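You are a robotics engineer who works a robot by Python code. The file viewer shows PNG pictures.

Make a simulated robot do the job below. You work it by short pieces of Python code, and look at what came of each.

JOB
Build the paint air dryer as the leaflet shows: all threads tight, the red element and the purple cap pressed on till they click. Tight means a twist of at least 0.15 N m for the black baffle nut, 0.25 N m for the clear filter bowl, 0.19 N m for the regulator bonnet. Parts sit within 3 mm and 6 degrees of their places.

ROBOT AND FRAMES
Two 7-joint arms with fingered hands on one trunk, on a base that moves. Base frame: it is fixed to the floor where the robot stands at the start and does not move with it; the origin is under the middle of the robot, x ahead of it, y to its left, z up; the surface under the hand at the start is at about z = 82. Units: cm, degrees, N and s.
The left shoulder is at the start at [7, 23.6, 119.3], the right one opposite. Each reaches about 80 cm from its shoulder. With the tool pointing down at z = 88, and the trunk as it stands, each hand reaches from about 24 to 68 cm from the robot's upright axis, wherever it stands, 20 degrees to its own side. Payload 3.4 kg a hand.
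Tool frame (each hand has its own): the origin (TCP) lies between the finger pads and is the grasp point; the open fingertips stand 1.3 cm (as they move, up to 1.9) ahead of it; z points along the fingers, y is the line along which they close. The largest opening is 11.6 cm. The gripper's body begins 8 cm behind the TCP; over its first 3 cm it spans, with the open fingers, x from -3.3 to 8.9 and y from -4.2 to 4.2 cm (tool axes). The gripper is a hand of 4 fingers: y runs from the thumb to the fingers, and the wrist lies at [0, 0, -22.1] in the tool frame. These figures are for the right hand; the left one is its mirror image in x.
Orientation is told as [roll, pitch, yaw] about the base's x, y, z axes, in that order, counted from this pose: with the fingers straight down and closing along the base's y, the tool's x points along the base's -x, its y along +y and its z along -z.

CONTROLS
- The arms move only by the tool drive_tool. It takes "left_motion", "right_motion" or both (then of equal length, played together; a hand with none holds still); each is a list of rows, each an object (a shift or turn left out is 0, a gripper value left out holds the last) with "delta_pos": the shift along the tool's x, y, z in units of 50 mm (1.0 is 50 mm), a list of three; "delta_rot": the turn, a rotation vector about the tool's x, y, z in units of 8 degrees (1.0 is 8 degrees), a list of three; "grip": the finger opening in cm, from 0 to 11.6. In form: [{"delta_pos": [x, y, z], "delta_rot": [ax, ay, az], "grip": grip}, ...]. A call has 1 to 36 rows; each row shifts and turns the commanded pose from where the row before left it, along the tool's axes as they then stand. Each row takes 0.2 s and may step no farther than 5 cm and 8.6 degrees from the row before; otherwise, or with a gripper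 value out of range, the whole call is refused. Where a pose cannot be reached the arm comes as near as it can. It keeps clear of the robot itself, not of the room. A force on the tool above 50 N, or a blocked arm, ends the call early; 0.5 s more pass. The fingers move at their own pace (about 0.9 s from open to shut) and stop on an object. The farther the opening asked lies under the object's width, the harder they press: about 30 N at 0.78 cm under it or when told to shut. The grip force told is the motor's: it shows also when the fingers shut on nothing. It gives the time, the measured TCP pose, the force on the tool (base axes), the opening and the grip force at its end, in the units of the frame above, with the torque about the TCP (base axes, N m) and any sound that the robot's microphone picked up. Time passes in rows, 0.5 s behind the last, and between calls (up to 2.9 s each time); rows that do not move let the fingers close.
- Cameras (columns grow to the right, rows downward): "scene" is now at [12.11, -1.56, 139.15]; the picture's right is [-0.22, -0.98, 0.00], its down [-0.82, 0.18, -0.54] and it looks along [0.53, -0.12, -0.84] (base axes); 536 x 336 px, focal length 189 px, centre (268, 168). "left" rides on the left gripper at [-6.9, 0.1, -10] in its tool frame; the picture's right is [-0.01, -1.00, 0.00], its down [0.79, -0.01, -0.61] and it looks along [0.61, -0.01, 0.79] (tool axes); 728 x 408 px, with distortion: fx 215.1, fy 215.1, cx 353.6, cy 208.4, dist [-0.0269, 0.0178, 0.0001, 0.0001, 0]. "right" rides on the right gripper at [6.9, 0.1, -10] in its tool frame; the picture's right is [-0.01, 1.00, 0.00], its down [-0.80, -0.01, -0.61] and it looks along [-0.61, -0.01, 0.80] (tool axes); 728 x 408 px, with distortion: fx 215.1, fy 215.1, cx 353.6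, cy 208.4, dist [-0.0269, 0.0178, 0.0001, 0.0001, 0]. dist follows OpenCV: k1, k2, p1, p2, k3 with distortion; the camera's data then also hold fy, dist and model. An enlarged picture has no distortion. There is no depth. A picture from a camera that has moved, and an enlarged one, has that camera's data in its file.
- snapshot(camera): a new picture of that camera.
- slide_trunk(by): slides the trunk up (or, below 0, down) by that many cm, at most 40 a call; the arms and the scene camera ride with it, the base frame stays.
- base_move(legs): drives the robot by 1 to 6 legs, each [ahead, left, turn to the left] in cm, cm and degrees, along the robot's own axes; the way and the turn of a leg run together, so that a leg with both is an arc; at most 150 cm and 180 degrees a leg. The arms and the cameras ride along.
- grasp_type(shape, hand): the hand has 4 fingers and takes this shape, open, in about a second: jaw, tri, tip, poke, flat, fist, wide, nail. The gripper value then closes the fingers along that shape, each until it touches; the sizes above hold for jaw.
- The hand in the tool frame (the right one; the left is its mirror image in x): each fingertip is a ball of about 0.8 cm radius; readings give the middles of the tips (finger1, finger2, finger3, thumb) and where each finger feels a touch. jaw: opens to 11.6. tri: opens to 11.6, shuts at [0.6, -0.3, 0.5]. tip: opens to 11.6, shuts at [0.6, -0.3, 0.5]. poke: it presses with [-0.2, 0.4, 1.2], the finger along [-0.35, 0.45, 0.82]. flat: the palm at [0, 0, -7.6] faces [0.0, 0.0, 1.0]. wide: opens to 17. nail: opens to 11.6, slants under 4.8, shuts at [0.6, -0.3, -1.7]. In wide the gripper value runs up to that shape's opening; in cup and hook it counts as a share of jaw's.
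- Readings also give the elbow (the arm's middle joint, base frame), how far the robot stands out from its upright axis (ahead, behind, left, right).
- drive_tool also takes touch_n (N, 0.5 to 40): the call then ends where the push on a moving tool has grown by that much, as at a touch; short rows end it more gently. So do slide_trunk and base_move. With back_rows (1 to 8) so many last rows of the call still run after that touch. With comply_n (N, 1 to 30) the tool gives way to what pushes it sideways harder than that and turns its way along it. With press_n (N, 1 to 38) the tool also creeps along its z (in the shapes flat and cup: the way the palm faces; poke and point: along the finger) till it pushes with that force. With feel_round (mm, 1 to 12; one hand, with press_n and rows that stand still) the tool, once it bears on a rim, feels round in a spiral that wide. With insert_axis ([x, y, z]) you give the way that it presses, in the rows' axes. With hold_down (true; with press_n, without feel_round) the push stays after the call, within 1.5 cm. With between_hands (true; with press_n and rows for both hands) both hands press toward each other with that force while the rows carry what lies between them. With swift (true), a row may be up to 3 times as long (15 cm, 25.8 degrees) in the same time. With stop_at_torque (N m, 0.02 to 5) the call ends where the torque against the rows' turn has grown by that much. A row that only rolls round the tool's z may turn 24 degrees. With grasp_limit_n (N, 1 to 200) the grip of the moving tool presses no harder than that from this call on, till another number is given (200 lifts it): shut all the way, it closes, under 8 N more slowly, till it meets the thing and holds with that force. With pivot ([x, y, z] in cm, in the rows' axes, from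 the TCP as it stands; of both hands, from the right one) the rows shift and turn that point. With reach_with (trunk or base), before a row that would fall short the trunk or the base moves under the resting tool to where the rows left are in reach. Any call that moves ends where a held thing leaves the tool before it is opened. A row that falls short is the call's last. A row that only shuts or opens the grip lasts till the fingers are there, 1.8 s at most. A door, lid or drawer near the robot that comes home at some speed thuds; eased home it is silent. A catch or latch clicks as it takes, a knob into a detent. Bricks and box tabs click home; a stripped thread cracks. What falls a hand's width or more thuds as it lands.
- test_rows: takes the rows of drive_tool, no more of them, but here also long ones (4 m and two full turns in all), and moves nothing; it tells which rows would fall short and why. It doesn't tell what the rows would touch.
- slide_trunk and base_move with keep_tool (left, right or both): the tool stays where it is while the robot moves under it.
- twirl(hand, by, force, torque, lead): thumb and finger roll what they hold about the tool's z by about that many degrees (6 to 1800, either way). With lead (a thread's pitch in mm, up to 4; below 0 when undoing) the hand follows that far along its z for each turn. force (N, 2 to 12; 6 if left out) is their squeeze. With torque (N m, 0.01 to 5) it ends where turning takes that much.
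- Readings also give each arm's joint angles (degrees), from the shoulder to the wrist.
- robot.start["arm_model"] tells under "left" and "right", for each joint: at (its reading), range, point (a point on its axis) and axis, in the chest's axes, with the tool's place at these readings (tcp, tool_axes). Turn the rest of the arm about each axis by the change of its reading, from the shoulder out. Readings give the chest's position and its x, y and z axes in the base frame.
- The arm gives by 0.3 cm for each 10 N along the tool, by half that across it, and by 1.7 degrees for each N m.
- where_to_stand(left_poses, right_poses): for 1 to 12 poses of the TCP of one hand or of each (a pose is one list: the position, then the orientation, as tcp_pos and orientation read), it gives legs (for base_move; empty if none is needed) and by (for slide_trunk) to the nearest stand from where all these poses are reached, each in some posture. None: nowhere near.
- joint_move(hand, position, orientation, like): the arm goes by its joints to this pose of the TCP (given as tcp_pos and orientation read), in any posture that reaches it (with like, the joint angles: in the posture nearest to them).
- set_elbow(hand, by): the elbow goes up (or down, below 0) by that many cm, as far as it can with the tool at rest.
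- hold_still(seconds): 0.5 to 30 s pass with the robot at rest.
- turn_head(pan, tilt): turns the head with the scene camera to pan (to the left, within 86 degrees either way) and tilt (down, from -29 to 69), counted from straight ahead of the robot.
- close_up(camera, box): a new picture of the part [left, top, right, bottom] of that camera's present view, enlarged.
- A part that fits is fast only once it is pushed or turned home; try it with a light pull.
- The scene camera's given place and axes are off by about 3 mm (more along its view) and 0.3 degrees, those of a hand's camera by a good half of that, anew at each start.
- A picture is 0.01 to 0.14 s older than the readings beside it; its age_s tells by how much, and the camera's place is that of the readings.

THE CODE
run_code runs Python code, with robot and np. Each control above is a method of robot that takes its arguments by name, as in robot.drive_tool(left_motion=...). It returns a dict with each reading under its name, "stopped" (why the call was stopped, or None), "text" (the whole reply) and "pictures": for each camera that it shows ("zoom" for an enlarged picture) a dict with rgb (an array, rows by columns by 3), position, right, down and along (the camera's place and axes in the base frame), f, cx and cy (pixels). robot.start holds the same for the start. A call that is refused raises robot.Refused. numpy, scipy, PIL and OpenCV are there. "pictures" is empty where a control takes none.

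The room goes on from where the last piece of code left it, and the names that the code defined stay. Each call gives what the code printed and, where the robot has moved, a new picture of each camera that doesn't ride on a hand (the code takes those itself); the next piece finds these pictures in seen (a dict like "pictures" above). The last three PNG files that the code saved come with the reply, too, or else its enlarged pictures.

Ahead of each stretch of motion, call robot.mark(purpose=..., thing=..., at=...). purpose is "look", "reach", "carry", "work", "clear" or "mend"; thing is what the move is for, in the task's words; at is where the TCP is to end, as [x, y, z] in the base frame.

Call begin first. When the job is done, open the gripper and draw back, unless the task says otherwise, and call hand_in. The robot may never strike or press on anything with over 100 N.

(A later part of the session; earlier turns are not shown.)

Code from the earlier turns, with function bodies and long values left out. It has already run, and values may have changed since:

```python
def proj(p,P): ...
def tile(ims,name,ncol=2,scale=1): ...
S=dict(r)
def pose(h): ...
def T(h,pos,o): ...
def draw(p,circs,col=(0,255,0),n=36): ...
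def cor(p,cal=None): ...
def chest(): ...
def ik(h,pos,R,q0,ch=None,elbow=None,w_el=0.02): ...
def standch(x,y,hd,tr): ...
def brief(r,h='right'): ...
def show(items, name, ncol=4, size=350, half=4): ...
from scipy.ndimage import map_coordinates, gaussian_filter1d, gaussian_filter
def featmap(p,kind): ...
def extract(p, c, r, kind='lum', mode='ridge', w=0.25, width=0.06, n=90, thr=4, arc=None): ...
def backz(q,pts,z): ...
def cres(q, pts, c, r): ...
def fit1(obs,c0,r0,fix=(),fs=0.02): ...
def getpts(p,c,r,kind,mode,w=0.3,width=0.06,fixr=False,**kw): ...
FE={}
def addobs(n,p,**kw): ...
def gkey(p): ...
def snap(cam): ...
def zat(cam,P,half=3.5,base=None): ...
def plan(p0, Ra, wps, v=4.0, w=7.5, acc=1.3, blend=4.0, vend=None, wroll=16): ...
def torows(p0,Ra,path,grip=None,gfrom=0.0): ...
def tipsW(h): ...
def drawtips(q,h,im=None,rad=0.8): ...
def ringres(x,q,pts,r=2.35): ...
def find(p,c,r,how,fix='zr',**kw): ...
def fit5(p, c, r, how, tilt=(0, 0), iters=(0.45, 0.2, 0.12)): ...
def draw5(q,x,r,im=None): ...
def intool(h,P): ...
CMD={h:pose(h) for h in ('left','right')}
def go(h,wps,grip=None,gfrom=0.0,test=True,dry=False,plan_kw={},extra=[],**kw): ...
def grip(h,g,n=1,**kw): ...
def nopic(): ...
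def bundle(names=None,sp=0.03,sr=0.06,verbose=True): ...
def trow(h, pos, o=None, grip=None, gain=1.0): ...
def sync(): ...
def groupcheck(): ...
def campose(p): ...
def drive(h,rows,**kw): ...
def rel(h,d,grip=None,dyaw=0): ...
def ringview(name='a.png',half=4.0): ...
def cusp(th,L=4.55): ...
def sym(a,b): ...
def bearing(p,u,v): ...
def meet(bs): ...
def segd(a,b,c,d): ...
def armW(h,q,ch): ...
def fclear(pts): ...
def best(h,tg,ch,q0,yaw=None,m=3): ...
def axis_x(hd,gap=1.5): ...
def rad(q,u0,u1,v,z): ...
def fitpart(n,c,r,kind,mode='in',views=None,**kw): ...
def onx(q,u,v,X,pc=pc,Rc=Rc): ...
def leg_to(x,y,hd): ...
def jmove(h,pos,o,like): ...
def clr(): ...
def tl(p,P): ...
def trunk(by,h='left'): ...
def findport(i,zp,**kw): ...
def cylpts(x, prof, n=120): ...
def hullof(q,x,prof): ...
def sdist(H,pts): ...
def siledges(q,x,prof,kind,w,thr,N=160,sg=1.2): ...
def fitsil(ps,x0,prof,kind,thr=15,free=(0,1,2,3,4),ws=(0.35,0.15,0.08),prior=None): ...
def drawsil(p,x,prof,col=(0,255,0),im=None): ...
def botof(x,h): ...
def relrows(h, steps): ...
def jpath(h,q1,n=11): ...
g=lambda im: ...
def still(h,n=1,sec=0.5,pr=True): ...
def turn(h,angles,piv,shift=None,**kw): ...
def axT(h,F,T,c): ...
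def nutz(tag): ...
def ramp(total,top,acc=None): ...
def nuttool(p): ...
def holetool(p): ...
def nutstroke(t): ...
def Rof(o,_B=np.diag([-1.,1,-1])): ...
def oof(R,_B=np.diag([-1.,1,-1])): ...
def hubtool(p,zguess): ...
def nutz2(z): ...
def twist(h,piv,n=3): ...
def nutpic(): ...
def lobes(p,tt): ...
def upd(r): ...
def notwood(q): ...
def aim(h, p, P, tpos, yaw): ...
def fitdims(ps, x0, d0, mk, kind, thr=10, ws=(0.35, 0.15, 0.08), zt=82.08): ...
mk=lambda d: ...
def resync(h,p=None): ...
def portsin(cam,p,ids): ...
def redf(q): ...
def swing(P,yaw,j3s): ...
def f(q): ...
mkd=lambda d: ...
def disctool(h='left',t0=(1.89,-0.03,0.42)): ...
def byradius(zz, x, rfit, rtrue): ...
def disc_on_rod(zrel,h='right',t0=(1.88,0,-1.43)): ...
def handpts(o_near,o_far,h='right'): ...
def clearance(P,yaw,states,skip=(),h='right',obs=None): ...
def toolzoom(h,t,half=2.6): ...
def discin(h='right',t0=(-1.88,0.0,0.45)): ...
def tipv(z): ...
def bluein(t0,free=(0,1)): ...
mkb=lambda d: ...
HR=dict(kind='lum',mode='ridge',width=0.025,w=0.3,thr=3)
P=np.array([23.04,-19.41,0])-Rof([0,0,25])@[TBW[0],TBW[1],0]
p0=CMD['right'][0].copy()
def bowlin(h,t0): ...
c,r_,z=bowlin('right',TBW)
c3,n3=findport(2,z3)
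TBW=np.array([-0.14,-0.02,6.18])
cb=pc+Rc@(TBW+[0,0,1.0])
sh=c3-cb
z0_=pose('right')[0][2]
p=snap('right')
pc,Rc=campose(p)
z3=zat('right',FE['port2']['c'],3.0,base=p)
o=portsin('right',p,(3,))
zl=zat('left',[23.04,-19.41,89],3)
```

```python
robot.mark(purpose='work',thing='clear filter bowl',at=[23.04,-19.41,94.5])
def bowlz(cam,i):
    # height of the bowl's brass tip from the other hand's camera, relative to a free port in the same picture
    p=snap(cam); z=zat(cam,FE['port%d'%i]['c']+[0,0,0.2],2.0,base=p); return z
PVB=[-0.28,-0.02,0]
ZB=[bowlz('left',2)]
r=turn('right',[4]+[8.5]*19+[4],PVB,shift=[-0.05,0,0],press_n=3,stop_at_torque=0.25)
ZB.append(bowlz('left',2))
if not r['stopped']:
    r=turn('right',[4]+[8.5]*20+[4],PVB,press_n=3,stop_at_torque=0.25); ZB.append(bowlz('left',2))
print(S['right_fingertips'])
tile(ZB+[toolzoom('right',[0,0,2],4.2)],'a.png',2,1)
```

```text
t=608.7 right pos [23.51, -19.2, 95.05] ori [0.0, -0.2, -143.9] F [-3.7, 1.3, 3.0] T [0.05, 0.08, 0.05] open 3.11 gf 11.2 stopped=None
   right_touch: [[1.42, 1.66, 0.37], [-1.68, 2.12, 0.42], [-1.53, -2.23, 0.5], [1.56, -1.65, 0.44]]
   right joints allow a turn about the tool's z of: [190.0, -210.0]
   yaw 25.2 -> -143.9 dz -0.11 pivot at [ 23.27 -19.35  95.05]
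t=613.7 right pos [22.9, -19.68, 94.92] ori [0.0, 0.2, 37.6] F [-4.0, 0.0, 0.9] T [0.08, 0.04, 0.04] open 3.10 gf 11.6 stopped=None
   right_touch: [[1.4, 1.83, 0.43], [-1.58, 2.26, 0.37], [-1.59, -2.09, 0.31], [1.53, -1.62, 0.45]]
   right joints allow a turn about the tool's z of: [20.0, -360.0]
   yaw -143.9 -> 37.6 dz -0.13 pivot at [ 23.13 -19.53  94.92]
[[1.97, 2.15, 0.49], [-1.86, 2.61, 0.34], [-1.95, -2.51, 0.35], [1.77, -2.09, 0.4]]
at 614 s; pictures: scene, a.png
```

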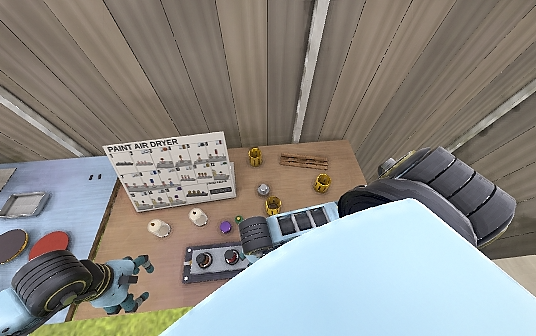

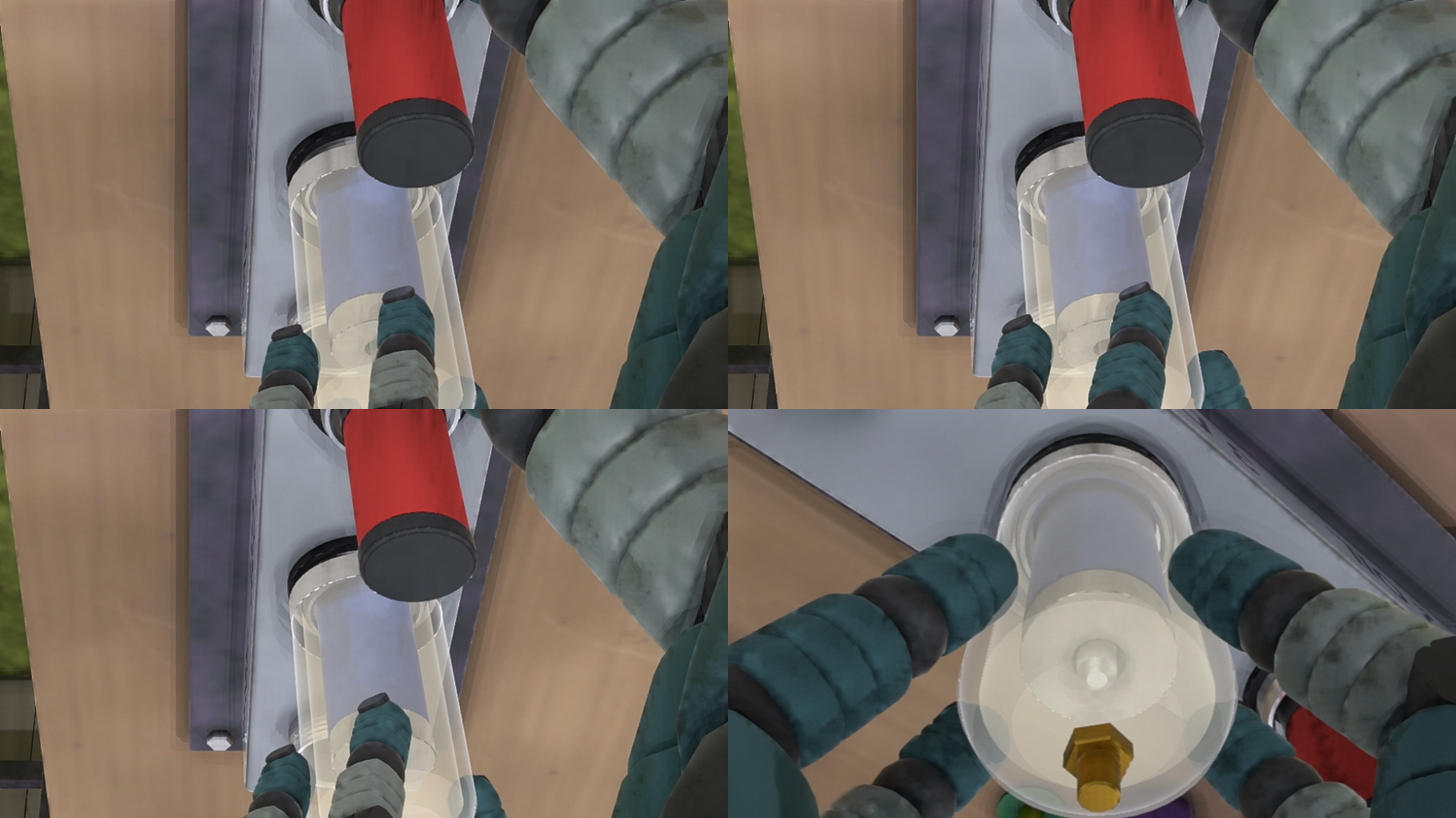

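```python
def roll(h,angles,**kw): return turn(h,angles,None,**kw)
def centre_on_port(h,i,ids):
    p=snap(h); o=portsin(h,p,ids); ax=FE['port%d'%i]['c']+np.mean(o,0); pc,Rc=campose(p)
    t=tl(p,[ax[0],ax[1],pc[2]-0.45]); print('   axis in tool',t); return t,p
sh=CMD['right'][1]@np.array([-0.26,-0.02,0])+[-0.12,0,0]
rows=[{'grip':4.6},{'delta_pos':(CMD['right'][1].T@sh/5).tolist()}]+[{'delta_rot':[0,0,a/8]} for a in ramp(-352,23.5)]
r=robot.drive_tool(right_motion=rows); brief(r); resync('right')
t,p=centre_on_port('right',2,(2,3))
tile([p,toolzoom('right',[0,0,2],4.2)],'a.png',2,1)
```

```text
t=619.0 right pos [23.18, -19.42, 94.85] ori [0.0, -0.1, 29.9] F [-0.8, 0.4, 0.9] T [-0.02, -0.02, 0.0] open 4.75 gf 0.0 stopped=None
   right joints allow a turn about the tool's z of: [360.0, -40.0]
   right port 2 [ 22.97 -19.37  88.28] off [-0.08  0.06  0.  ] 56
   right port 3 [ 23.   -28.87  88.27] off [-0.05  0.07  0.  ] 90
   axis in tool [ 0.02 -0.02  0.45]
at 619 s; pictures: scene, a.png
```

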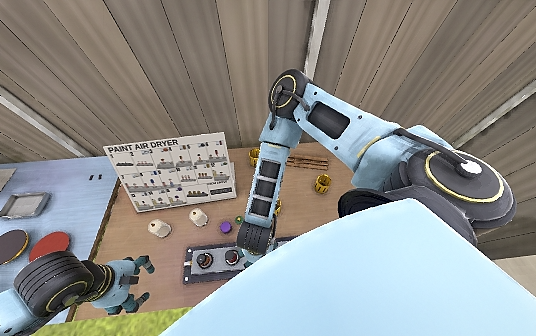

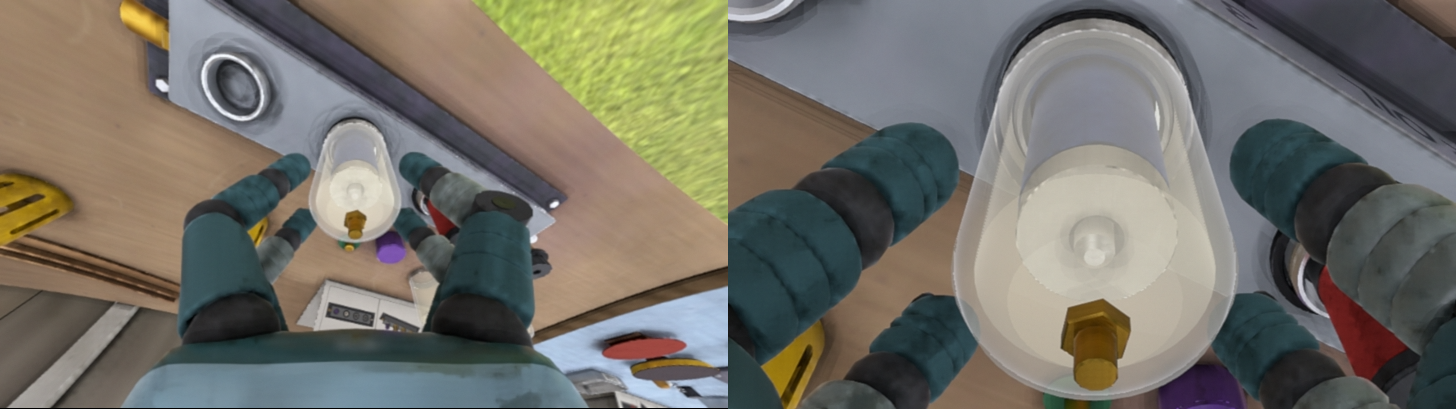

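```python
r=grip('right',0.5,1,grasp_limit_n=10)
r=roll('right',[5]+[10]*34+[5],press_n=2,stop_at_torque=0.15)
print(S['right_fingertips']); ZB.append(bowlz('left',2))
tile(ZB[-2:],'a.png',2,1)
```

```text
t=620.2 right pos [23.2, -19.44, 94.81] ori [0.0, -0.1, 29.7] F [-0.7, 0.5, 0.7] T [0.04, -0.01, 0.02] open 3.39 gf 9.6 stopped=None
   right_mean force: [0.08, -0.31, 0.73]
   right_touch: [[1.56, 2.04, 0.43], [-1.61, 1.98, 0.42], [-1.63, -1.91, 0.46], [1.59, -1.88, 0.3]]
   right joints allow a turn about the tool's z of: [360.0, -40.0]
   measured-commanded [ 0.11 -0.06 -0.08]
   picture pose [ 23.02 -19.37  94.89] [ 0.01 -0.12 29.66] minus commanded [-0.07  0.01  0.  ]
t=628.0 right pos [23.16, -19.51, 94.53] ori [-0.1, 0.4, 39.9] F [1.4, 2.2, 1.4] T [0.03, -0.04, 0.07] open 3.40 gf 9.2 stopped=None
   right_touch: [[1.64, 1.95, 0.37], [-1.63, 2.08, 0.4], [-1.62, -1.89, 0.46], [1.63, -1.9, 0.38]]
   right joints allow a turn about the tool's z of: [20.0, -360.0]
   yaw 29.7 -> 39.9 dz -0.28 pivot at [ 23.16 -19.51  94.53]
[[1.87, 2.4, 0.41], [-1.93, 2.55, 0.4], [-1.93, -2.34, 0.34], [1.88, -2.34, 0.39]]
at 628 s; pictures: scene, a.png
```

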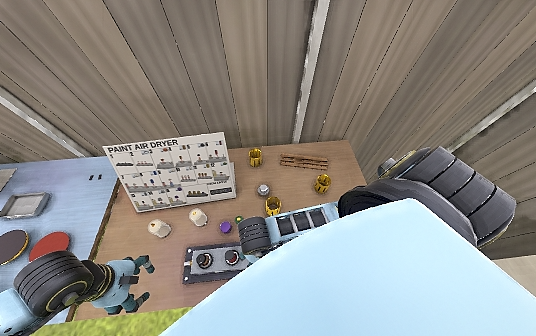

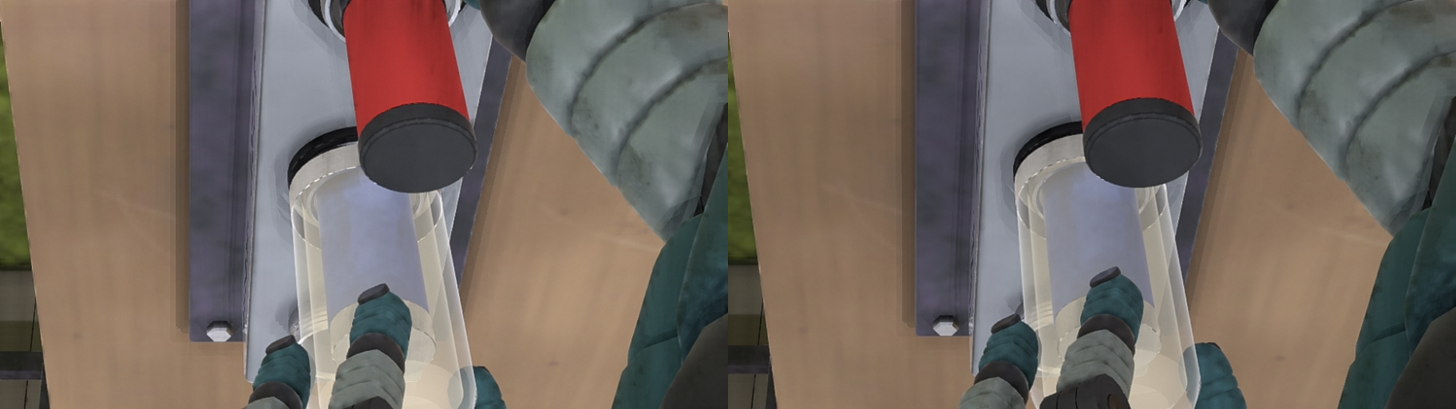

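```python
def stroke(h,i,ids,back=350,fwd=350,op=4.6,gl=10,stop=0.15,step=10,dz=0.0):
    rows=[{'grip':op}]+[{'delta_rot':[0,0,a/8]} for a in ramp(-back,23.5)]
    r=robot.drive_tool(**{h+'_motion':rows}); brief(r,h); resync(h)
    t,p=centre_on_port(h,i,ids); assert np.abs(t[:2]).max()<0.45
    rows=([{'delta_pos':[t[0]/5,t[1]/5,dz/5]}] if np.hypot(t[0],t[1])>0.1 or dz else [])+[{'grip':0.5}]
    r=drive(h,rows,grasp_limit_n=gl)
    n=int(np.ceil((fwd-step)/step)); a=(fwd-step)/n
    return roll(h,[step/2]+[a]*n+[step/2],press_n=2,stop_at_torque=stop)
r=stroke('right',2,(2,3))
ZB.append(bowlz('left',2)); tile(ZB[-2:],'a.png',2,1)
```

```text
t=632.8 right pos [23.13, -19.51, 94.45] ori [0.0, 0.0, 30.1] F [0.1, -0.4, -0.5] T [-0.03, -0.01, 0.0] open 4.77 gf 0.0 stopped=None
   right joints allow a turn about the tool's z of: [360.0, -40.0]
   right port 2 [ 23.06 -19.31  88.28] off [0.01 0.13 0.  ] 55
   right port 3 [ 23.06 -28.77  88.27] off [0.01 0.16 0.  ] 90
   axis in tool [-0.03  0.02  0.45]
t=634.0 right pos [23.17, -19.47, 94.44] ori [-0.1, 0.0, 29.8] F [0.1, 1.6, -0.3] T [-0.02, 0.0, 0.01] open 3.34 gf 10.3 stopped=None
   right_mean force: [0.0, -0.11, 0.62]
   right_touch: [[1.52, 1.98, 0.35], [-1.52, 2.04, 0.44], [-1.49, -1.96, 0.41], [1.52, -1.92, 0.43]]
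   right joints allow a turn about the tool's z of: [360.0, -40.0]
   picture pose [ 23.09 -19.28  94.6 ] [ 0.13 -0.03 29.92] minus commanded [0.01 0.13 0.13]
t=641.8 right pos [23.13, -19.47, 94.33] ori [0.2, 0.3, 39.5] F [1.5, 2.6, 1.1] T [0.11, -0.01, 0.06] open 3.34 gf 9.7 stopped=None
   right_touch: [[1.47, 2.04, 0.34], [-1.52, 2.1, 0.45], [-1.55, -2.01, 0.38], [1.46, -1.96, 0.34]]
   right joints allow a turn about the tool's z of: [20.0, -360.0]
   yaw 29.8 -> 39.5 dz -0.11 pivot at [ 23.13 -19.47  94.33]
at 642 s; pictures: scene, a.png
```

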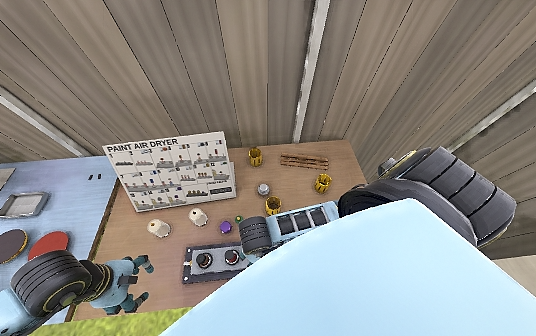

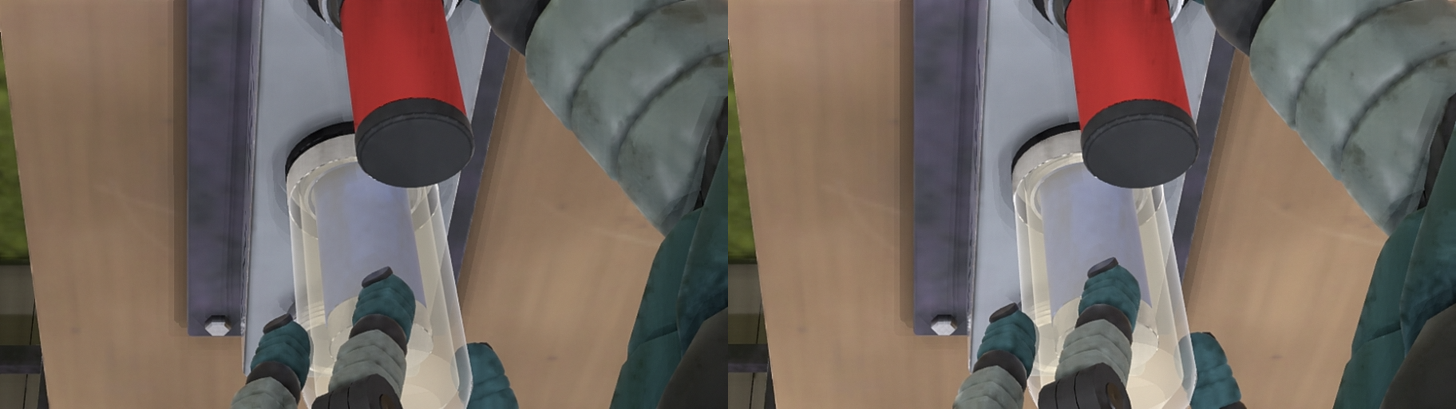

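```python
def ringgap(z,i=2):
    q=cor(z); c0=FE['port%d'%i]['c']; F=gaussian_filter(z['rgb'].mean(-1),0.8)
    d=q['position'][:2]-c0[:2]; a=np.arctan2(d[1],d[0])+np.radians(22); out=[]
    for da in np.radians([-6,-3,0,3,6]):
        zs=np.arange(86.3,89.6,0.01); P=np.stack([c0[0]+2.5*np.cos(a+da)+0*zs,c0[1]+2.5*np.sin(a+da)+0*zs,zs],1); uv=proj(q,P)-0.5
        pr=map_coordinates(F,[uv[:,1],uv[:,0]],order=1); gr=np.gradient(gaussian_filter1d(pr,3))
        j0=gr[:140].argmin(); j1=j0+gr[j0:j0+130].argmax(); out.append((zs[j0],zs[j1]))
    o=np.median(out,0); return np.round([o[0],o[1],o[1]-o[0]],2)
for z in ZB: print(ringgap(z))
```

```text
[86.94 87.89  0.95]
[87.14 87.99  0.85]
[87.14 87.89  0.75]
[87.   87.56  0.56]
[86.98 87.34  0.36]
at 642 s; pictures: none, as the robot has not moved
```

```python
r=stroke('right',2,(2,3),back=270,fwd=280,step=8)
ZB.append(bowlz('left',2)); print(ringgap(ZB[-1])); tile(ZB[-2:],'a.png',2,1)
```

```text
t=645.9 right pos [23.26, -19.43, 94.28] ori [0.1, 0.0, -50.4] F [-0.2, -0.7, -0.3] T [-0.01, 0.0, 0.01] open 4.55 gf 0.1 stopped=None
   right joints allow a turn about the tool's z of: [290.0, -120.0]
   right port 2 [ 23.03 -19.27  88.28] off [-0.02  0.16  0.  ] 30
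   right port 3 [ 23.07 -28.91  88.27] off [0.02 0.03 0.  ] 37
   axis in tool [ 0.19 -0.02  0.45]
t=647.1 right pos [23.16, -19.46, 94.26] ori [0.0, -0.1, -50.3] F [0.8, -0.9, -0.2] T [0.08, 0.02, 0.02] open 3.15 gf 10.2 stopped=None
   right_touch: [[1.49, 2.0, 0.43], [-1.55, 2.12, 0.46], [-1.47, -2.02, 0.54], [1.5, -1.9, 0.4]]
   right joints allow a turn about the tool's z of: [290.0, -120.0]
   measured-commanded [ 0.08 -0.15 -0.02]
   picture pose [ 23.09 -19.4   94.31] [  0.01  -0.2  -50.38] minus commanded [ 0.   -0.08  0.03]
t=649.4 right pos [23.1, -19.44, 94.16] ori [0.3, -0.1, -105.3] F [2.2, -2.3, 1.3] T [0.02, -0.02, -0.41] open 3.18 gf 9.8 stopped=stopped in row 10 (right hand): the torque grew by the amount asked; the commanded pose is now the measured one
   right_touch: [[1.5, 1.88, 0.35], [-1.59, 2.03, 0.37], [-1.49, -1.94, 0.43], [1.56, -1.8, 0.39]]
   right joints allow a turn about the tool's z of: [230.0, -170.0]
   stopped in row 10 (right hand): the torque grew by the amount asked; the commanded pose is now the measured one
   yaw -50.3 -> -105.3 dz -0.1 pivot at [ 23.1  -19.44  94.16]
[86.99 87.32  0.33]
at 649 s; pictures: scene, a.png
```

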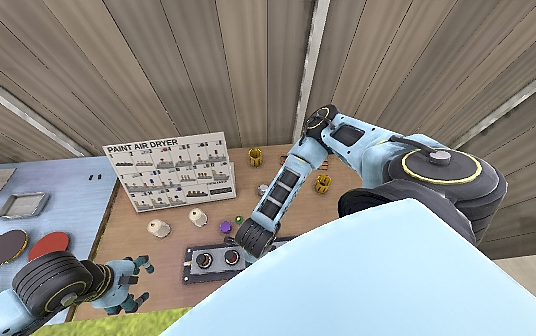

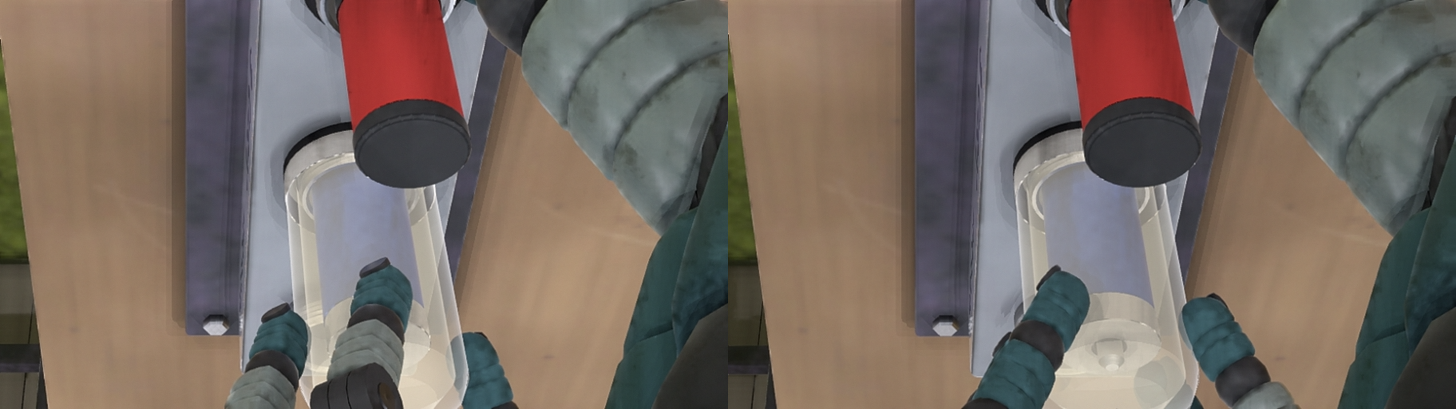

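```python
def snug(h,target,piv=None,maxn=10,first=3.0):
    st=first; hist=[]
    for k in range(maxn):
        r=robot.drive_tool(**{h+'_motion':[{'delta_rot':[0,0,st/16]}]*2},**({'pivot':list(piv)} if piv else {})); upd(r)
        T=r[h+'_wrist_torque'][2]; hist.append((round(r[h+'_orientation'][2],1),T)); print('   yaw',r[h+'_orientation'][2],'Tz',T,'F',r[h+'_force'])
        if T>=target: break
        kk=0.07 if len(hist)<2 else np.clip((hist[-1][1]-hist[-2][1])/st,0.03,0.12)
        st=float(np.clip((target+0.03-T)/kk,1.0,4.0))
    CMD[h]=pose(h); F,T=still(h,2); return T[2]
snug('right',0.32,first=4)
ZB.append(bowlz('left',2)); print(ringgap(ZB[-1])); nopic()
```

```text
yaw -108.4 Tz 0.12 F [-0.5, -2.2, 0.7]
   yaw -111.0 Tz 0.49 F [0.5, 0.4, 0.6]
mean F [ 0.16 -0.49  1.04] T [0.005, 0.025, 0.46] [23.14, -19.43, 94.17] [0.1, -0.3, -111.0]
[86.98 87.32  0.34]
at 652 s; pictures: scene, n.png
```

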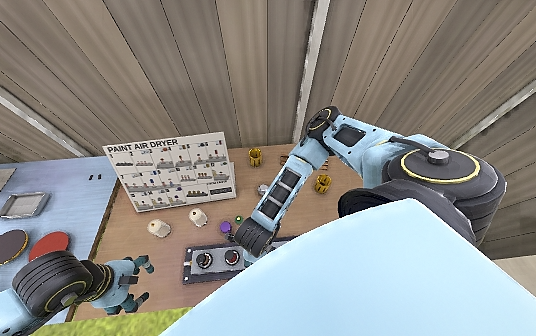

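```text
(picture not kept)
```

```python
robot.mark(purpose='clear',thing='clear filter bowl',at=[41,-27,101])
r=grip('right',5.2); resync('right')
r=go('right',[(CMD['right'][0]+[0,0,6],-115),([35,-23,101.5],-185),([41.1,-26.5,101],-230)],grip=6,gfrom=0.3,plan_kw=dict(v=4,w=8.4,blend=2))
robot.mark(purpose='reach',thing='clear filter bowl',at=[39.3,3.77,89.25])
resync('left')
r=go('left',[([33,5.5,101],135),([39.35,3.8,98.5],150),([39.35,3.8,94.5],150)],grip=5.2,plan_kw=dict(v=4,w=8.4,blend=2))
print(S['left_joint angles'])
p=snap('left'); zz=zat('left',[39.3,3.8,85],4,base=p); c,r_,n=find(zz,[39.35,3.8,83.1],2.5,HR,fix='z'); print(c,r_,n,tl(zz,c))
pr=snap('right')
tile([p,draw(cor(zz),[(c,r_)]),pr],'a.png',2,1)
```

```text
t=653.2 right pos [23.1, -19.4, 94.11] ori [0.2, -0.2, -111.7] F [0.1, 0.4, 1.0] T [0.01, 0.03, -0.01] open 5.25 gf 0.0 stopped=None
   right_mean force: [-0.08, 0.02, 0.76]
   right joints allow a turn about the tool's z of: [230.0, -180.0]
   picture pose [ 23.15 -19.23  94.16] [   0.19   -0.33 -111.77] minus commanded [0.03 0.19 0.01]
t=657.9 right pos [40.88, -26.69, 101.12] ori [0.0, -0.3, 129.8] F [-0.2, -0.3, -0.3] T [0.02, -0.01, 0.01] open 6.00 gf 0.2 stopped=None
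   right joints allow a turn about the tool's z of: [120.0, -230.0]
   measured-commanded [-0.22 -0.19  0.12]
   picture pose [ 40.65 -26.5  101.1 ] [  0.06  -0.46 129.87] minus commanded [-0.45  0.    0.1 ]
t=661.1 left pos [39.27, 3.83, 94.31] ori [0.4, -0.2, 149.8] F [0.2, -0.6, 0.3] T [0.02, -0.02, 0.0] open 5.11 gf 0.1 stopped=None
   left joints allow a turn about the tool's z of: [260.0, -100.0]
   measured-commanded [-0.08  0.03 -0.19]
   picture pose [39.25  3.92 94.23] [  0.28  -0.26 149.68] minus commanded [-0.1   0.12 -0.27]
[54.8, 18.5, -84.3, 76.1, -121.1, 76.8, 89.7]
[39.26  3.94 83.1 ] 2.5021681893658814 86 [ 0.05 -0.07 11.13]
at 661 s; pictures: scene, a.png
```

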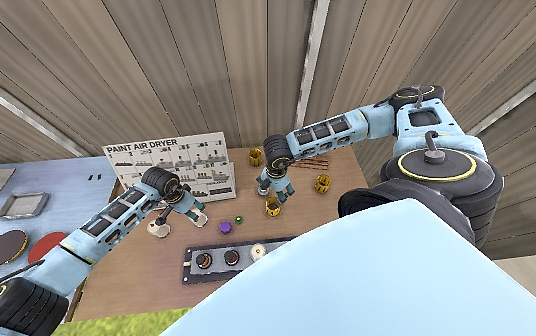

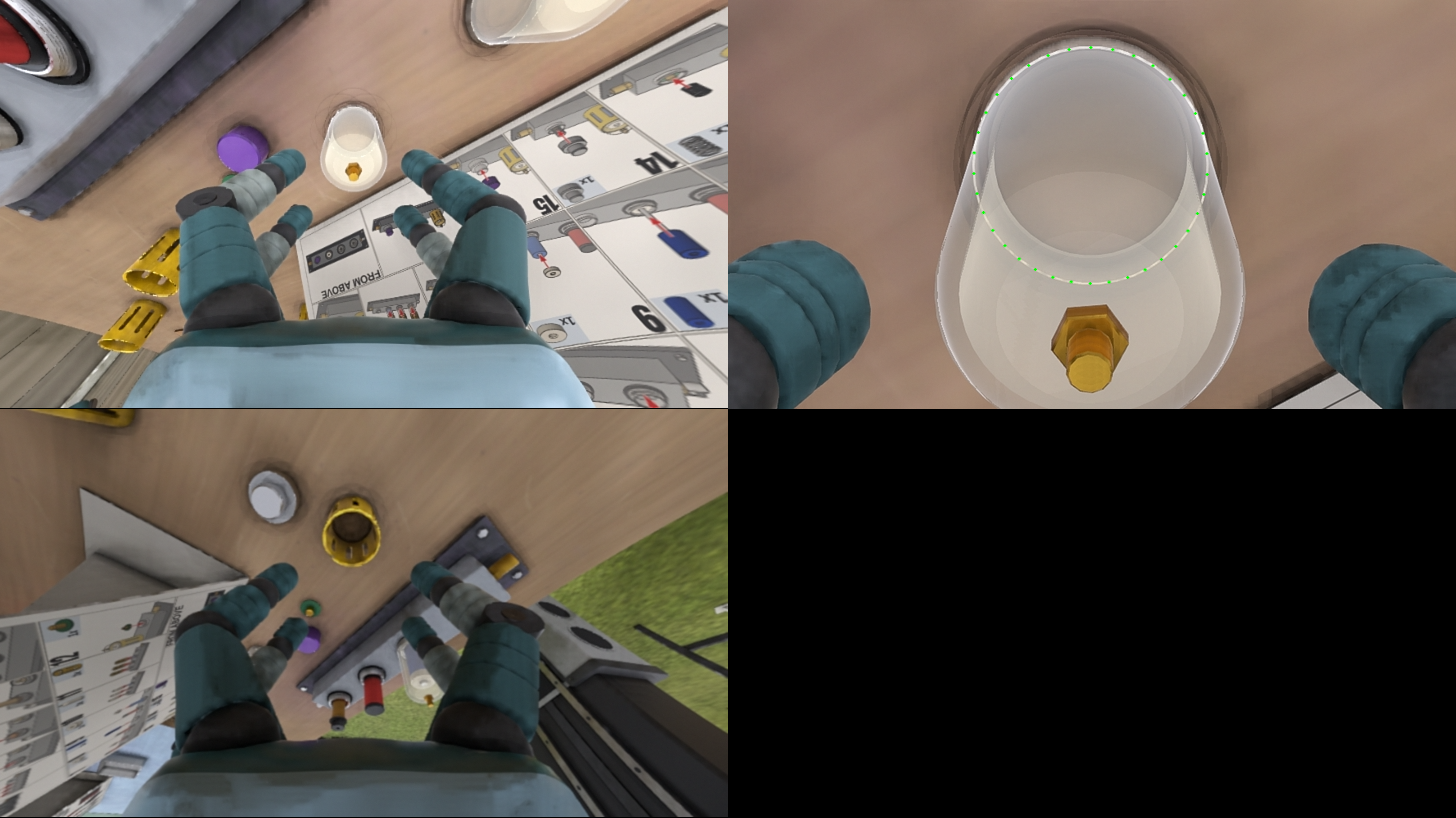

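```python
def take_bowl(h,zz,c,yaw):
    resync(h)
    tg=aim(h,zz,c,[0,0,6.18],yaw)
    r=go(h,[(tg+[0,0,3.5],yaw),(tg,yaw)],plan_kw=dict(v=1.8,blend=0.8),touch_n=4)
    z=toolzoom(h,[0,0,5],3.5); c,r_,n=find(z,c,2.5,HR,fix='r'); t=tl(z,c); print('   ring in tool',t,n)
    assert np.abs(t[:2]).max()<0.45
    rows=([{'delta_pos':[t[0]/5,t[1]/5,0]}] if np.hypot(t[0],t[1])>0.06 else [])+[{'grip':0.5}]
    r=drive(h,rows,grasp_limit_n=10); print(S[h+'_fingertips'])
    z=toolzoom(h,[0,0,5],3.5); c,r_,n=find(z,c,2.5,HR,fix='r'); t=tl(z,c); print('   ring in tool',t,n)
    return t,draw(cor(z),[(c,2.5)])
TBW,im=take_bowl('left',zz,c,150); tile([im],'a.png',1,1)
```

```text
t=663.6 left pos [39.37, 3.89, 89.55] ori [-0.1, 0.2, 150.4] F [-0.3, 1.1, -0.4] T [0.01, 0.04, 0.02] open 5.11 gf 0.1 stopped=None
   left joints allow a turn about the tool's z of: [260.0, -90.0]
   measured-commanded [ 0.1  -0.    0.23]
   picture pose [39.3   3.96 89.43] [ -0.47   0.08 150.18] minus commanded [0.03 0.07 0.11]
   ring in tool [-0.04  0.17  6.3 ] 86
t=664.7 left pos [39.26, 3.85, 89.39] ori [-0.2, 0.2, 150.4] F [-1.1, 0.3, -0.4] T [0.0, 0.0, 0.01] open 3.23 gf 10.6 stopped=None
   left_touch: [[-1.45, 1.96, 0.44], [1.63, 2.06, 0.52], [1.43, -2.0, 0.4], [-1.52, -1.99, 0.4]]
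   left joints allow a turn about the tool's z of: [260.0, -90.0]
   measured-commanded [0.11 0.09 0.07]
   picture pose [39.2   3.77 89.44] [ -0.42   0.1  150.24] minus commanded [0.04 0.   0.12]
[[-1.82, 2.24, 0.39], [1.86, 2.46, 0.55], [1.92, -2.46, 0.51], [-1.85, -2.23, 0.41]]
   ring in tool [-0.07  0.01  6.26] 80
at 665 s; pictures: scene, a.png
```

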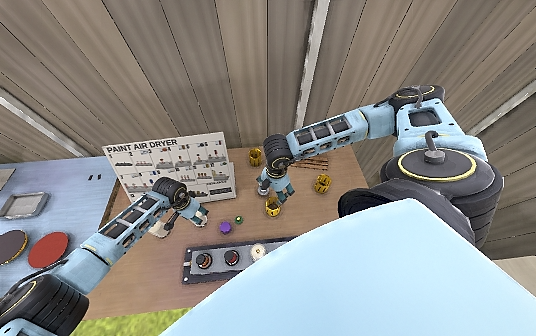

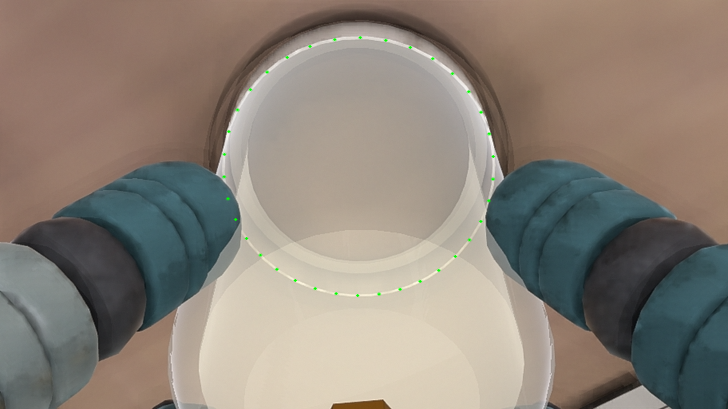

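```python
robot.mark(purpose='carry',thing='clear filter bowl',at=[23.04,-9.92,94.6])
resync('left'); p0=CMD['left'][0].copy(); P=np.array([23.04,-9.92,0])
r=go('left',[(p0+[0,0,9],162),([31,-4,102.6],190),(P+[0,0,102.8],212),(P+[0,0,101.7],215)],plan_kw=dict(v=3.5,w=8.4,acc=1.0,blend=3))
print(S['left_joint angles'])
def over_port(h,i,ids,TB):
    p=snap(h); pc,Rc=campose(p); z=toolzoom(h,TB,3.0); c,r_,n=find(z,pc+Rc@np.array(TB),2.5,{**HR,'w':0.15},fix='z'); t=tl(z,c); print('   ring',c,round(r_,3),n,'tool',t)
    o=portsin(h,p,ids); ax=FE['port%d'%i]['c']+np.mean(o,0)
    if n<50 or abs(r_-2.5)>0.03: t=np.array(TB)
    cb=pc+Rc@(t+[0,0,1.0]); sh=ax-cb; sh[2]=0; print('   mouth',cb,'shift',sh)
    return sh,cb,t,[p,draw(cor(z),[(c,r_),(ax,1.92)])]
sh,cb,TBW,ims=over_port('left',1,(1,),TBW)
zr=zat('right',[23.04,-9.92,93],6)
tile(ims+[zr],'a.png',2,1)
```

```text
t=667.7 left pos [22.98, -9.97, 101.65] ori [-0.1, -0.2, -145.2] F [0.7, 1.0, -1.0] T [0.02, 0.05, 0.01] open 3.22 gf 9.9 stopped=None
   left_touch: [[-1.49, 1.81, 0.36], [1.66, 1.96, 0.49], [1.49, -2.01, 0.44], [-1.48, -1.91, 0.38]]
   left joints allow a turn about the tool's z of: [360.0, -10.0]
   picture pose [ 22.84  -9.86 101.68] [  -0.22   -0.24 -145.3 ] minus commanded [-0.2   0.06 -0.02]
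[20.5, 19.2, -68.3, 123.0, -152.0, 110.6, 172.8]
   ring [22.76 -9.91 95.42] 2.496 73 tool [-0.07  0.02  6.26]
   left port 1 [22.97 -9.89 88.27] off [-0.07  0.05  0.  ] 53
   mouth [22.75 -9.91 94.42] shift [0.22 0.03 0.  ]
at 668 s; pictures: scene, a.png
```

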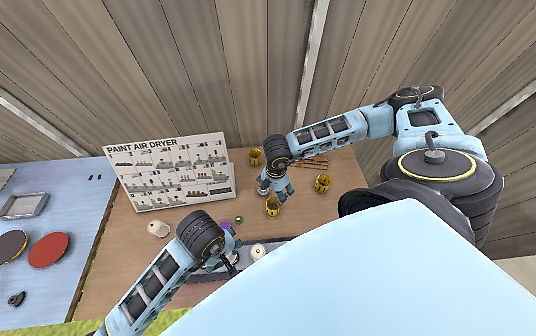

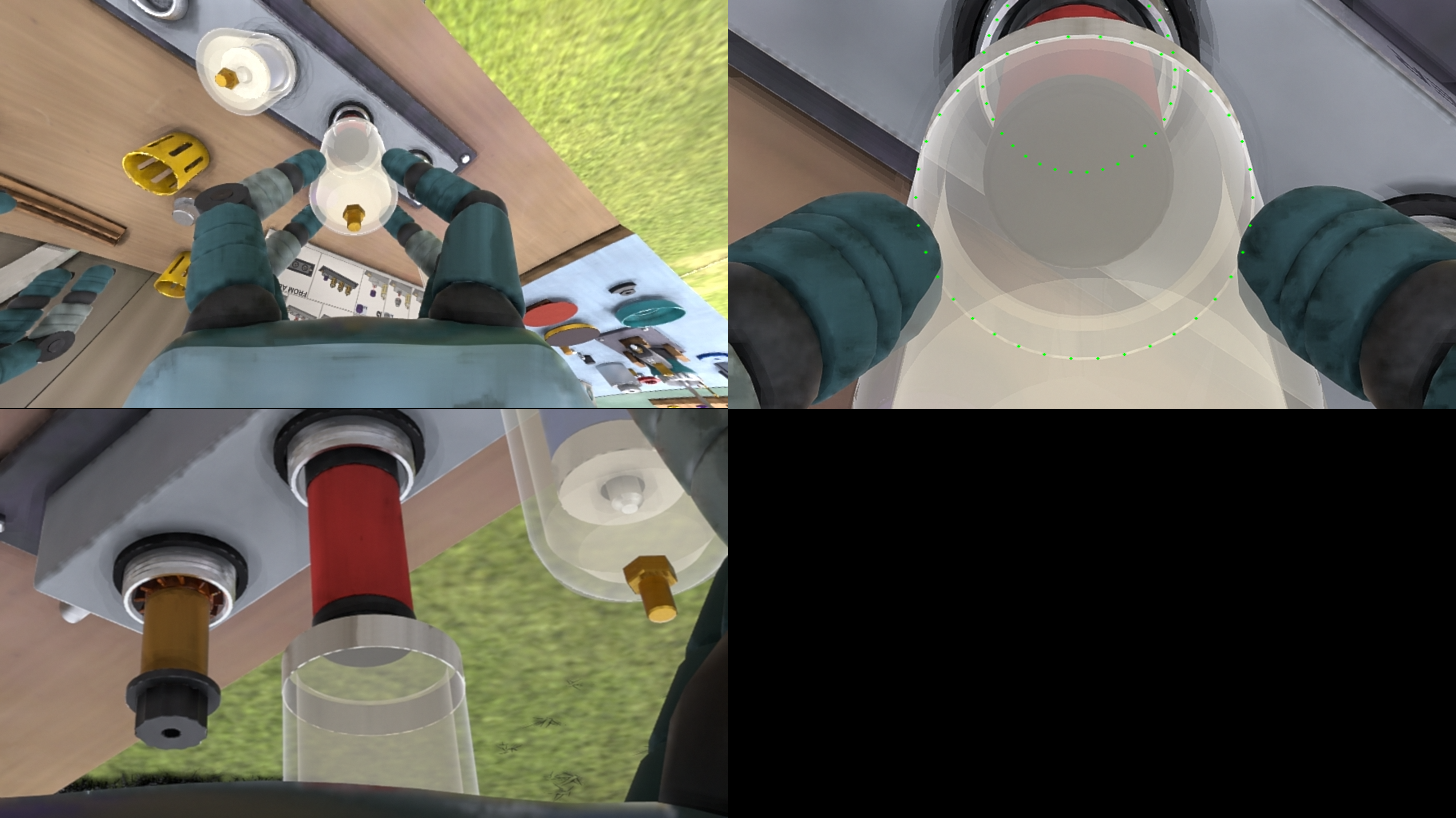

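```python
def seat_bowl(h,i,ids,sh,cb,TB,dyaw=0):
    p0,Ra=CMD[h]; yaw=oof(Ra)[2]; dn=cb[2]-88.9
    r=go(h,[(p0+sh+[0,0,-0.5],yaw),(p0+sh+[0,0,-dn],yaw+dyaw)],plan_kw=dict(v=1.0,blend=0.3),touch_n=4)
    assert not r['stopped']
    p=snap(h); pc,Rc=campose(p); o=portsin(h,p,ids); ax=FE['port%d'%i]['c']+np.mean(o,0); cb=pc+Rc@(np.array(TB)+[0,0,1.0]); sh=ax-cb; sh[2]=0; print('   mouth',cb,'shift',sh)
    im=draw(cor(zat(h,FE['port%d'%i]['c'],3.0,base=p)),[(ax,1.92),(pc+Rc@np.array(TB),2.5)])
    assert np.linalg.norm(sh)<0.45
    z0_=pose(h)[0][2]
    r=drive(h,relrows(h,[sh*0.6+[0,0,-0.1],sh*0.4+[0,0,-0.2]]+[[0,0,-0.12]]*9),touch_n=3); print('   down',z0_-pose(h)[0][2])
    return r,im
r,im=seat_bowl('left',1,(1,),sh,cb,TBW,dyaw=-4)
zr=zat('right',[23.04,-9.92,88.5],2.5); ZB=[zr]; print(ringgap(zr,1))
tile([im,zr,toolzoom('left',[0,0,2],4.2)],'a.png',2,1)
```

```text
t=670.5 left pos [23.26, -9.87, 96.3] ori [0.0, 0.0, -149.2] F [-0.2, 0.0, -0.8] T [0.01, -0.02, -0.04] open 3.16 gf 10.3 stopped=None
   left_touch: [[-1.47, 1.78, 0.34], [1.6, 2.04, 0.49], [1.49, -1.94, 0.33], [-1.52, -1.99, 0.35]]
   left joints allow a turn about the tool's z of: [360.0, -10.0]
   measured-commanded [-0.    0.02  0.12]
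   picture pose [23.12 -9.89 96.33] [  -0.14   -0.15 -149.17] minus commanded [-0.14  0.    0.15]
   left port 1 [22.98 -9.97 88.27] off [-0.06 -0.04  0.  ] 50
   mouth [23.05 -9.95 89.07] shift [-0.06 -0.02  0.  ]
t=672.8 left pos [22.94, -10.03, 95.4] ori [0.0, 0.1, -149.2] F [-1.3, 0.3, 1.1] T [0.05, -0.02, -0.01] open 3.23 gf 10.0 stopped=stopped in row 9 (left hand): the force on the tool changed by as much as was asked; the commanded pose now lies on the row's line, as far along as the tool got
   left_touch: [[-1.5, 1.85, 0.46], [1.59, 2.09, 0.46], [1.55, -2.01, 0.4], [-1.48, -1.93, 0.43]]
   left joints allow a turn about the tool's z of: [360.0, -10.0]
   stopped in row 9 (left hand): the force on the tool changed by as much as was asked; the commanded pose now lies on the row's line, as far along as the tool got
   picture pose [23.   -9.94 95.42] [  -0.11   -0.12 -149.06] minus commanded [0.06 0.09 0.02]
   down 0.8999999999999915
[86.68 87.34  0.66]
at 673 s; pictures: scene, a.png
```

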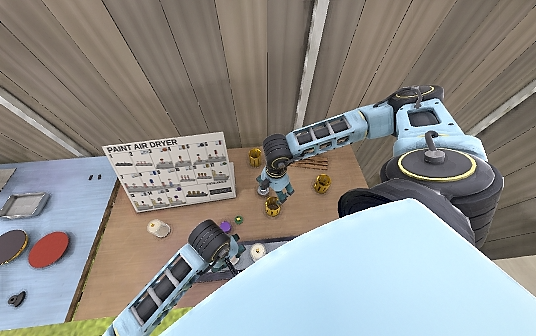

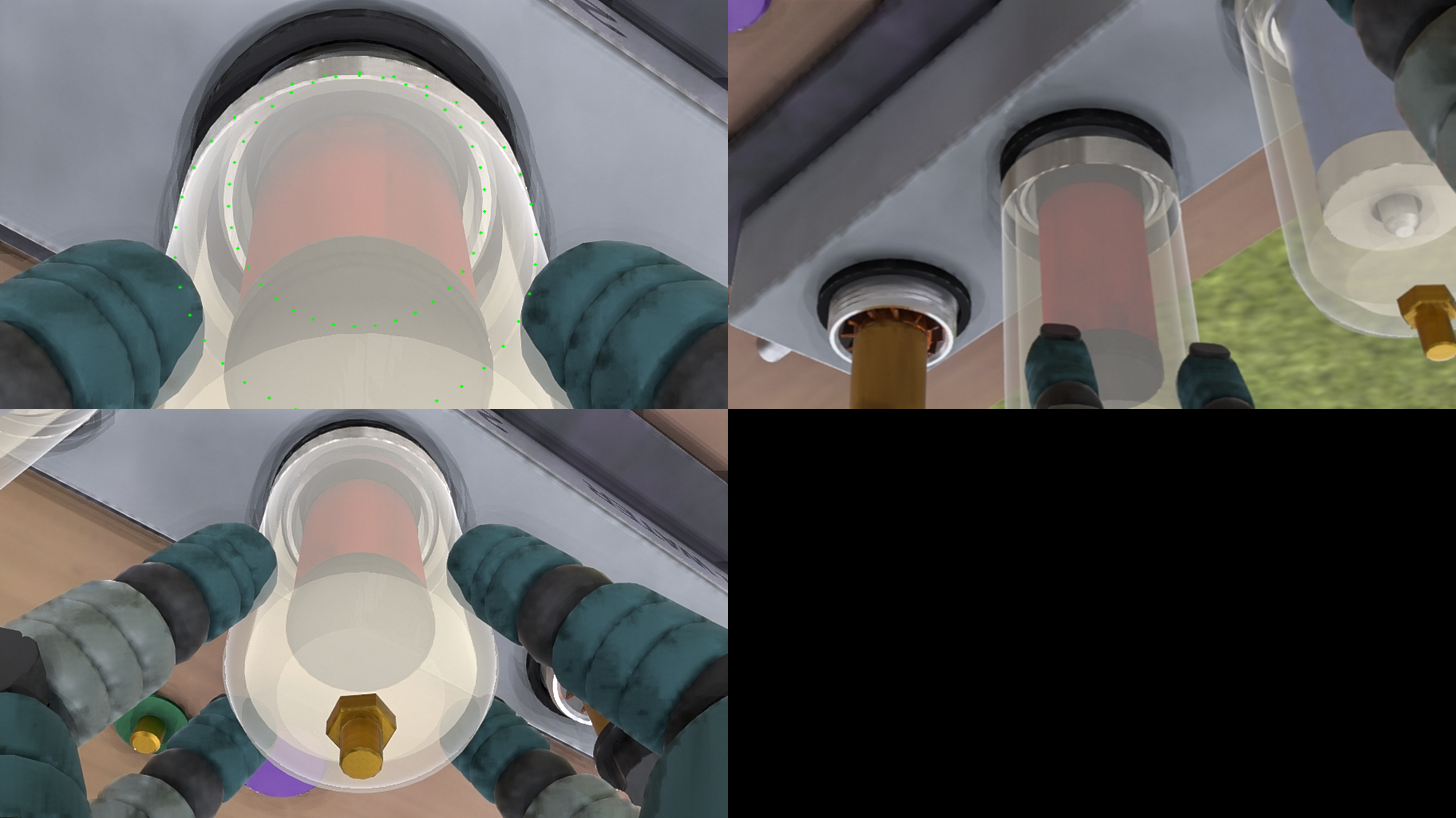

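```python
robot.mark(purpose='work',thing='clear filter bowl',at=[23.04,-9.92,94.6])
def ringprof(z,i):
    q=cor(z); c0=FE['port%d'%i]['c']; F=gaussian_filter(z['rgb'].mean(-1),0.8)
    d=q['position'][:2]-c0[:2]; a=np.arctan2(d[1],d[0]); zs=np.arange(86.0,89.8,0.01); prs=[]
    for da in np.radians([-8,-4,0,4,8]):
        P=np.stack([c0[0]+2.5*np.cos(a+da)+0*zs,c0[1]+2.5*np.sin(a+da)+0*zs,zs],1); uv=proj(q,P)-0.5
        prs.append(map_coordinates(F,[uv[:,1],uv[:,0]],order=1))
    gr=np.gradient(gaussian_filter1d(np.mean(prs,0),3)); j0=gr[:140].argmin()
    from scipy.signal import find_peaks
    pk,_=find_peaks(gr[j0:],height=0.5); return [(round(k*0.01,2),round(gr[j0+k],1)) for k in pk[:4]]
print(ringprof(ZB[0],1))
r=roll('left',[6]+[14]*25+[8],press_n=3,stop_at_torque=0.15)
ZB.append(zat('right',[23.04,-9.92,88.5],2.5)); print(ringprof(ZB[-1],1),S['left_joint angles'])
if not r['stopped']:
    r=stroke('left',1,(1,),back=362,fwd=362,step=14)
    ZB.append(zat('right',[23.04,-9.92,88.5],2.5)); print(ringprof(ZB[-1],1))
tile(ZB,'a.png',2,1)
```

```text
[(np.float64(0.31), np.float64(0.8)), (np.float64(0.63), np.float64(2.0)), (np.float64(1.0), np.float64(5.5)), (np.float64(2.57), np.float64(0.6))]
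t=678.8 left pos [22.99, -10.02, 95.13] ori [-0.1, -0.4, -153.4] F [-2.1, -2.8, 1.6] T [-0.02, -0.06, 0.04] open 3.23 gf 10.2 stopped=None
   left_touch: [[-1.51, 1.91, 0.4], [1.6, 2.13, 0.47], [1.56, -2.06, 0.41], [-1.54, -1.91, 0.44]]
   left joints allow a turn about the tool's z of: [30.0, -360.0]
   yaw -149.2 -> -153.4 dz -0.27 pivot at [ 22.99 -10.02  95.13]
[(np.float64(0.31), np.float64(0.8)), (np.float64(0.63), np.float64(2.3)), (np.float64(0.81), np.float64(5.3)), (np.float64(2.57), np.float64(0.6))] [87.9, 2.6, -134.4, 113.4, -113.5, 51.0, -153.1]
t=683.8 left pos [23.13, -10.05, 95.07] ori [0.1, 0.2, -151.0] F [0.4, -0.8, -0.5] T [0.0, 0.0, -0.04] open 4.69 gf 0.1 stopped=None
   left joints allow a turn about the tool's z of: [360.0, -10.0]
   left port 1 [22.98 -9.88 88.27] off [-0.07  0.05  0.  ] 58
   axis in tool [-0.06 -0.08  0.45]
t=684.7 left pos [23.08, -10.04, 95.02] ori [0.1, 0.2, -151.1] F [-0.3, 1.1, 0.3] T [0.01, 0.0, 0.0] open 3.31 gf 6.7 stopped=None
   left_mean force: [-0.14, 0.4, 0.69]
   left_touch: [[-1.56, 1.84, 0.51], [1.39, 2.07, 0.55], [1.51, -2.0, 0.44], [-1.52, -2.08, 0.41]]
   left joints allow a turn about the tool's z of: [360.0, -10.0]
   picture pose [23.04 -9.89 95.03] [  -0.06    0.13 -151.08] minus commanded [-0.06  0.1  -0.06]
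t=690.7 left pos [23.16, -10.08, 94.76] ori [0.1, -0.2, -153.0] F [-2.1, 1.0, 1.2] T [-0.01, -0.05, 0.05] open 3.22 gf 10.1 stopped=None
   left_touch: [[-1.53, 1.91, 0.46], [1.63, 1.98, 0.54], [1.48, -2.08, 0.45], [-1.53, -1.97, 0.35]]
   left joints allow a turn about the tool's z of: [30.0, -360.0]
   yaw -151.1 -> -153.0 dz -0.26 pivot at [ 23.16 -10.08  94.76]
[(np.float64(0.3), np.float64(0.6)), (np.float64(0.6), np.float64(7.6)), (np.float64(1.55), np.float64(1.0)), (np.float64(2.57), np.float64(0.7))]
at 691 s; pictures: scene, a.png
```

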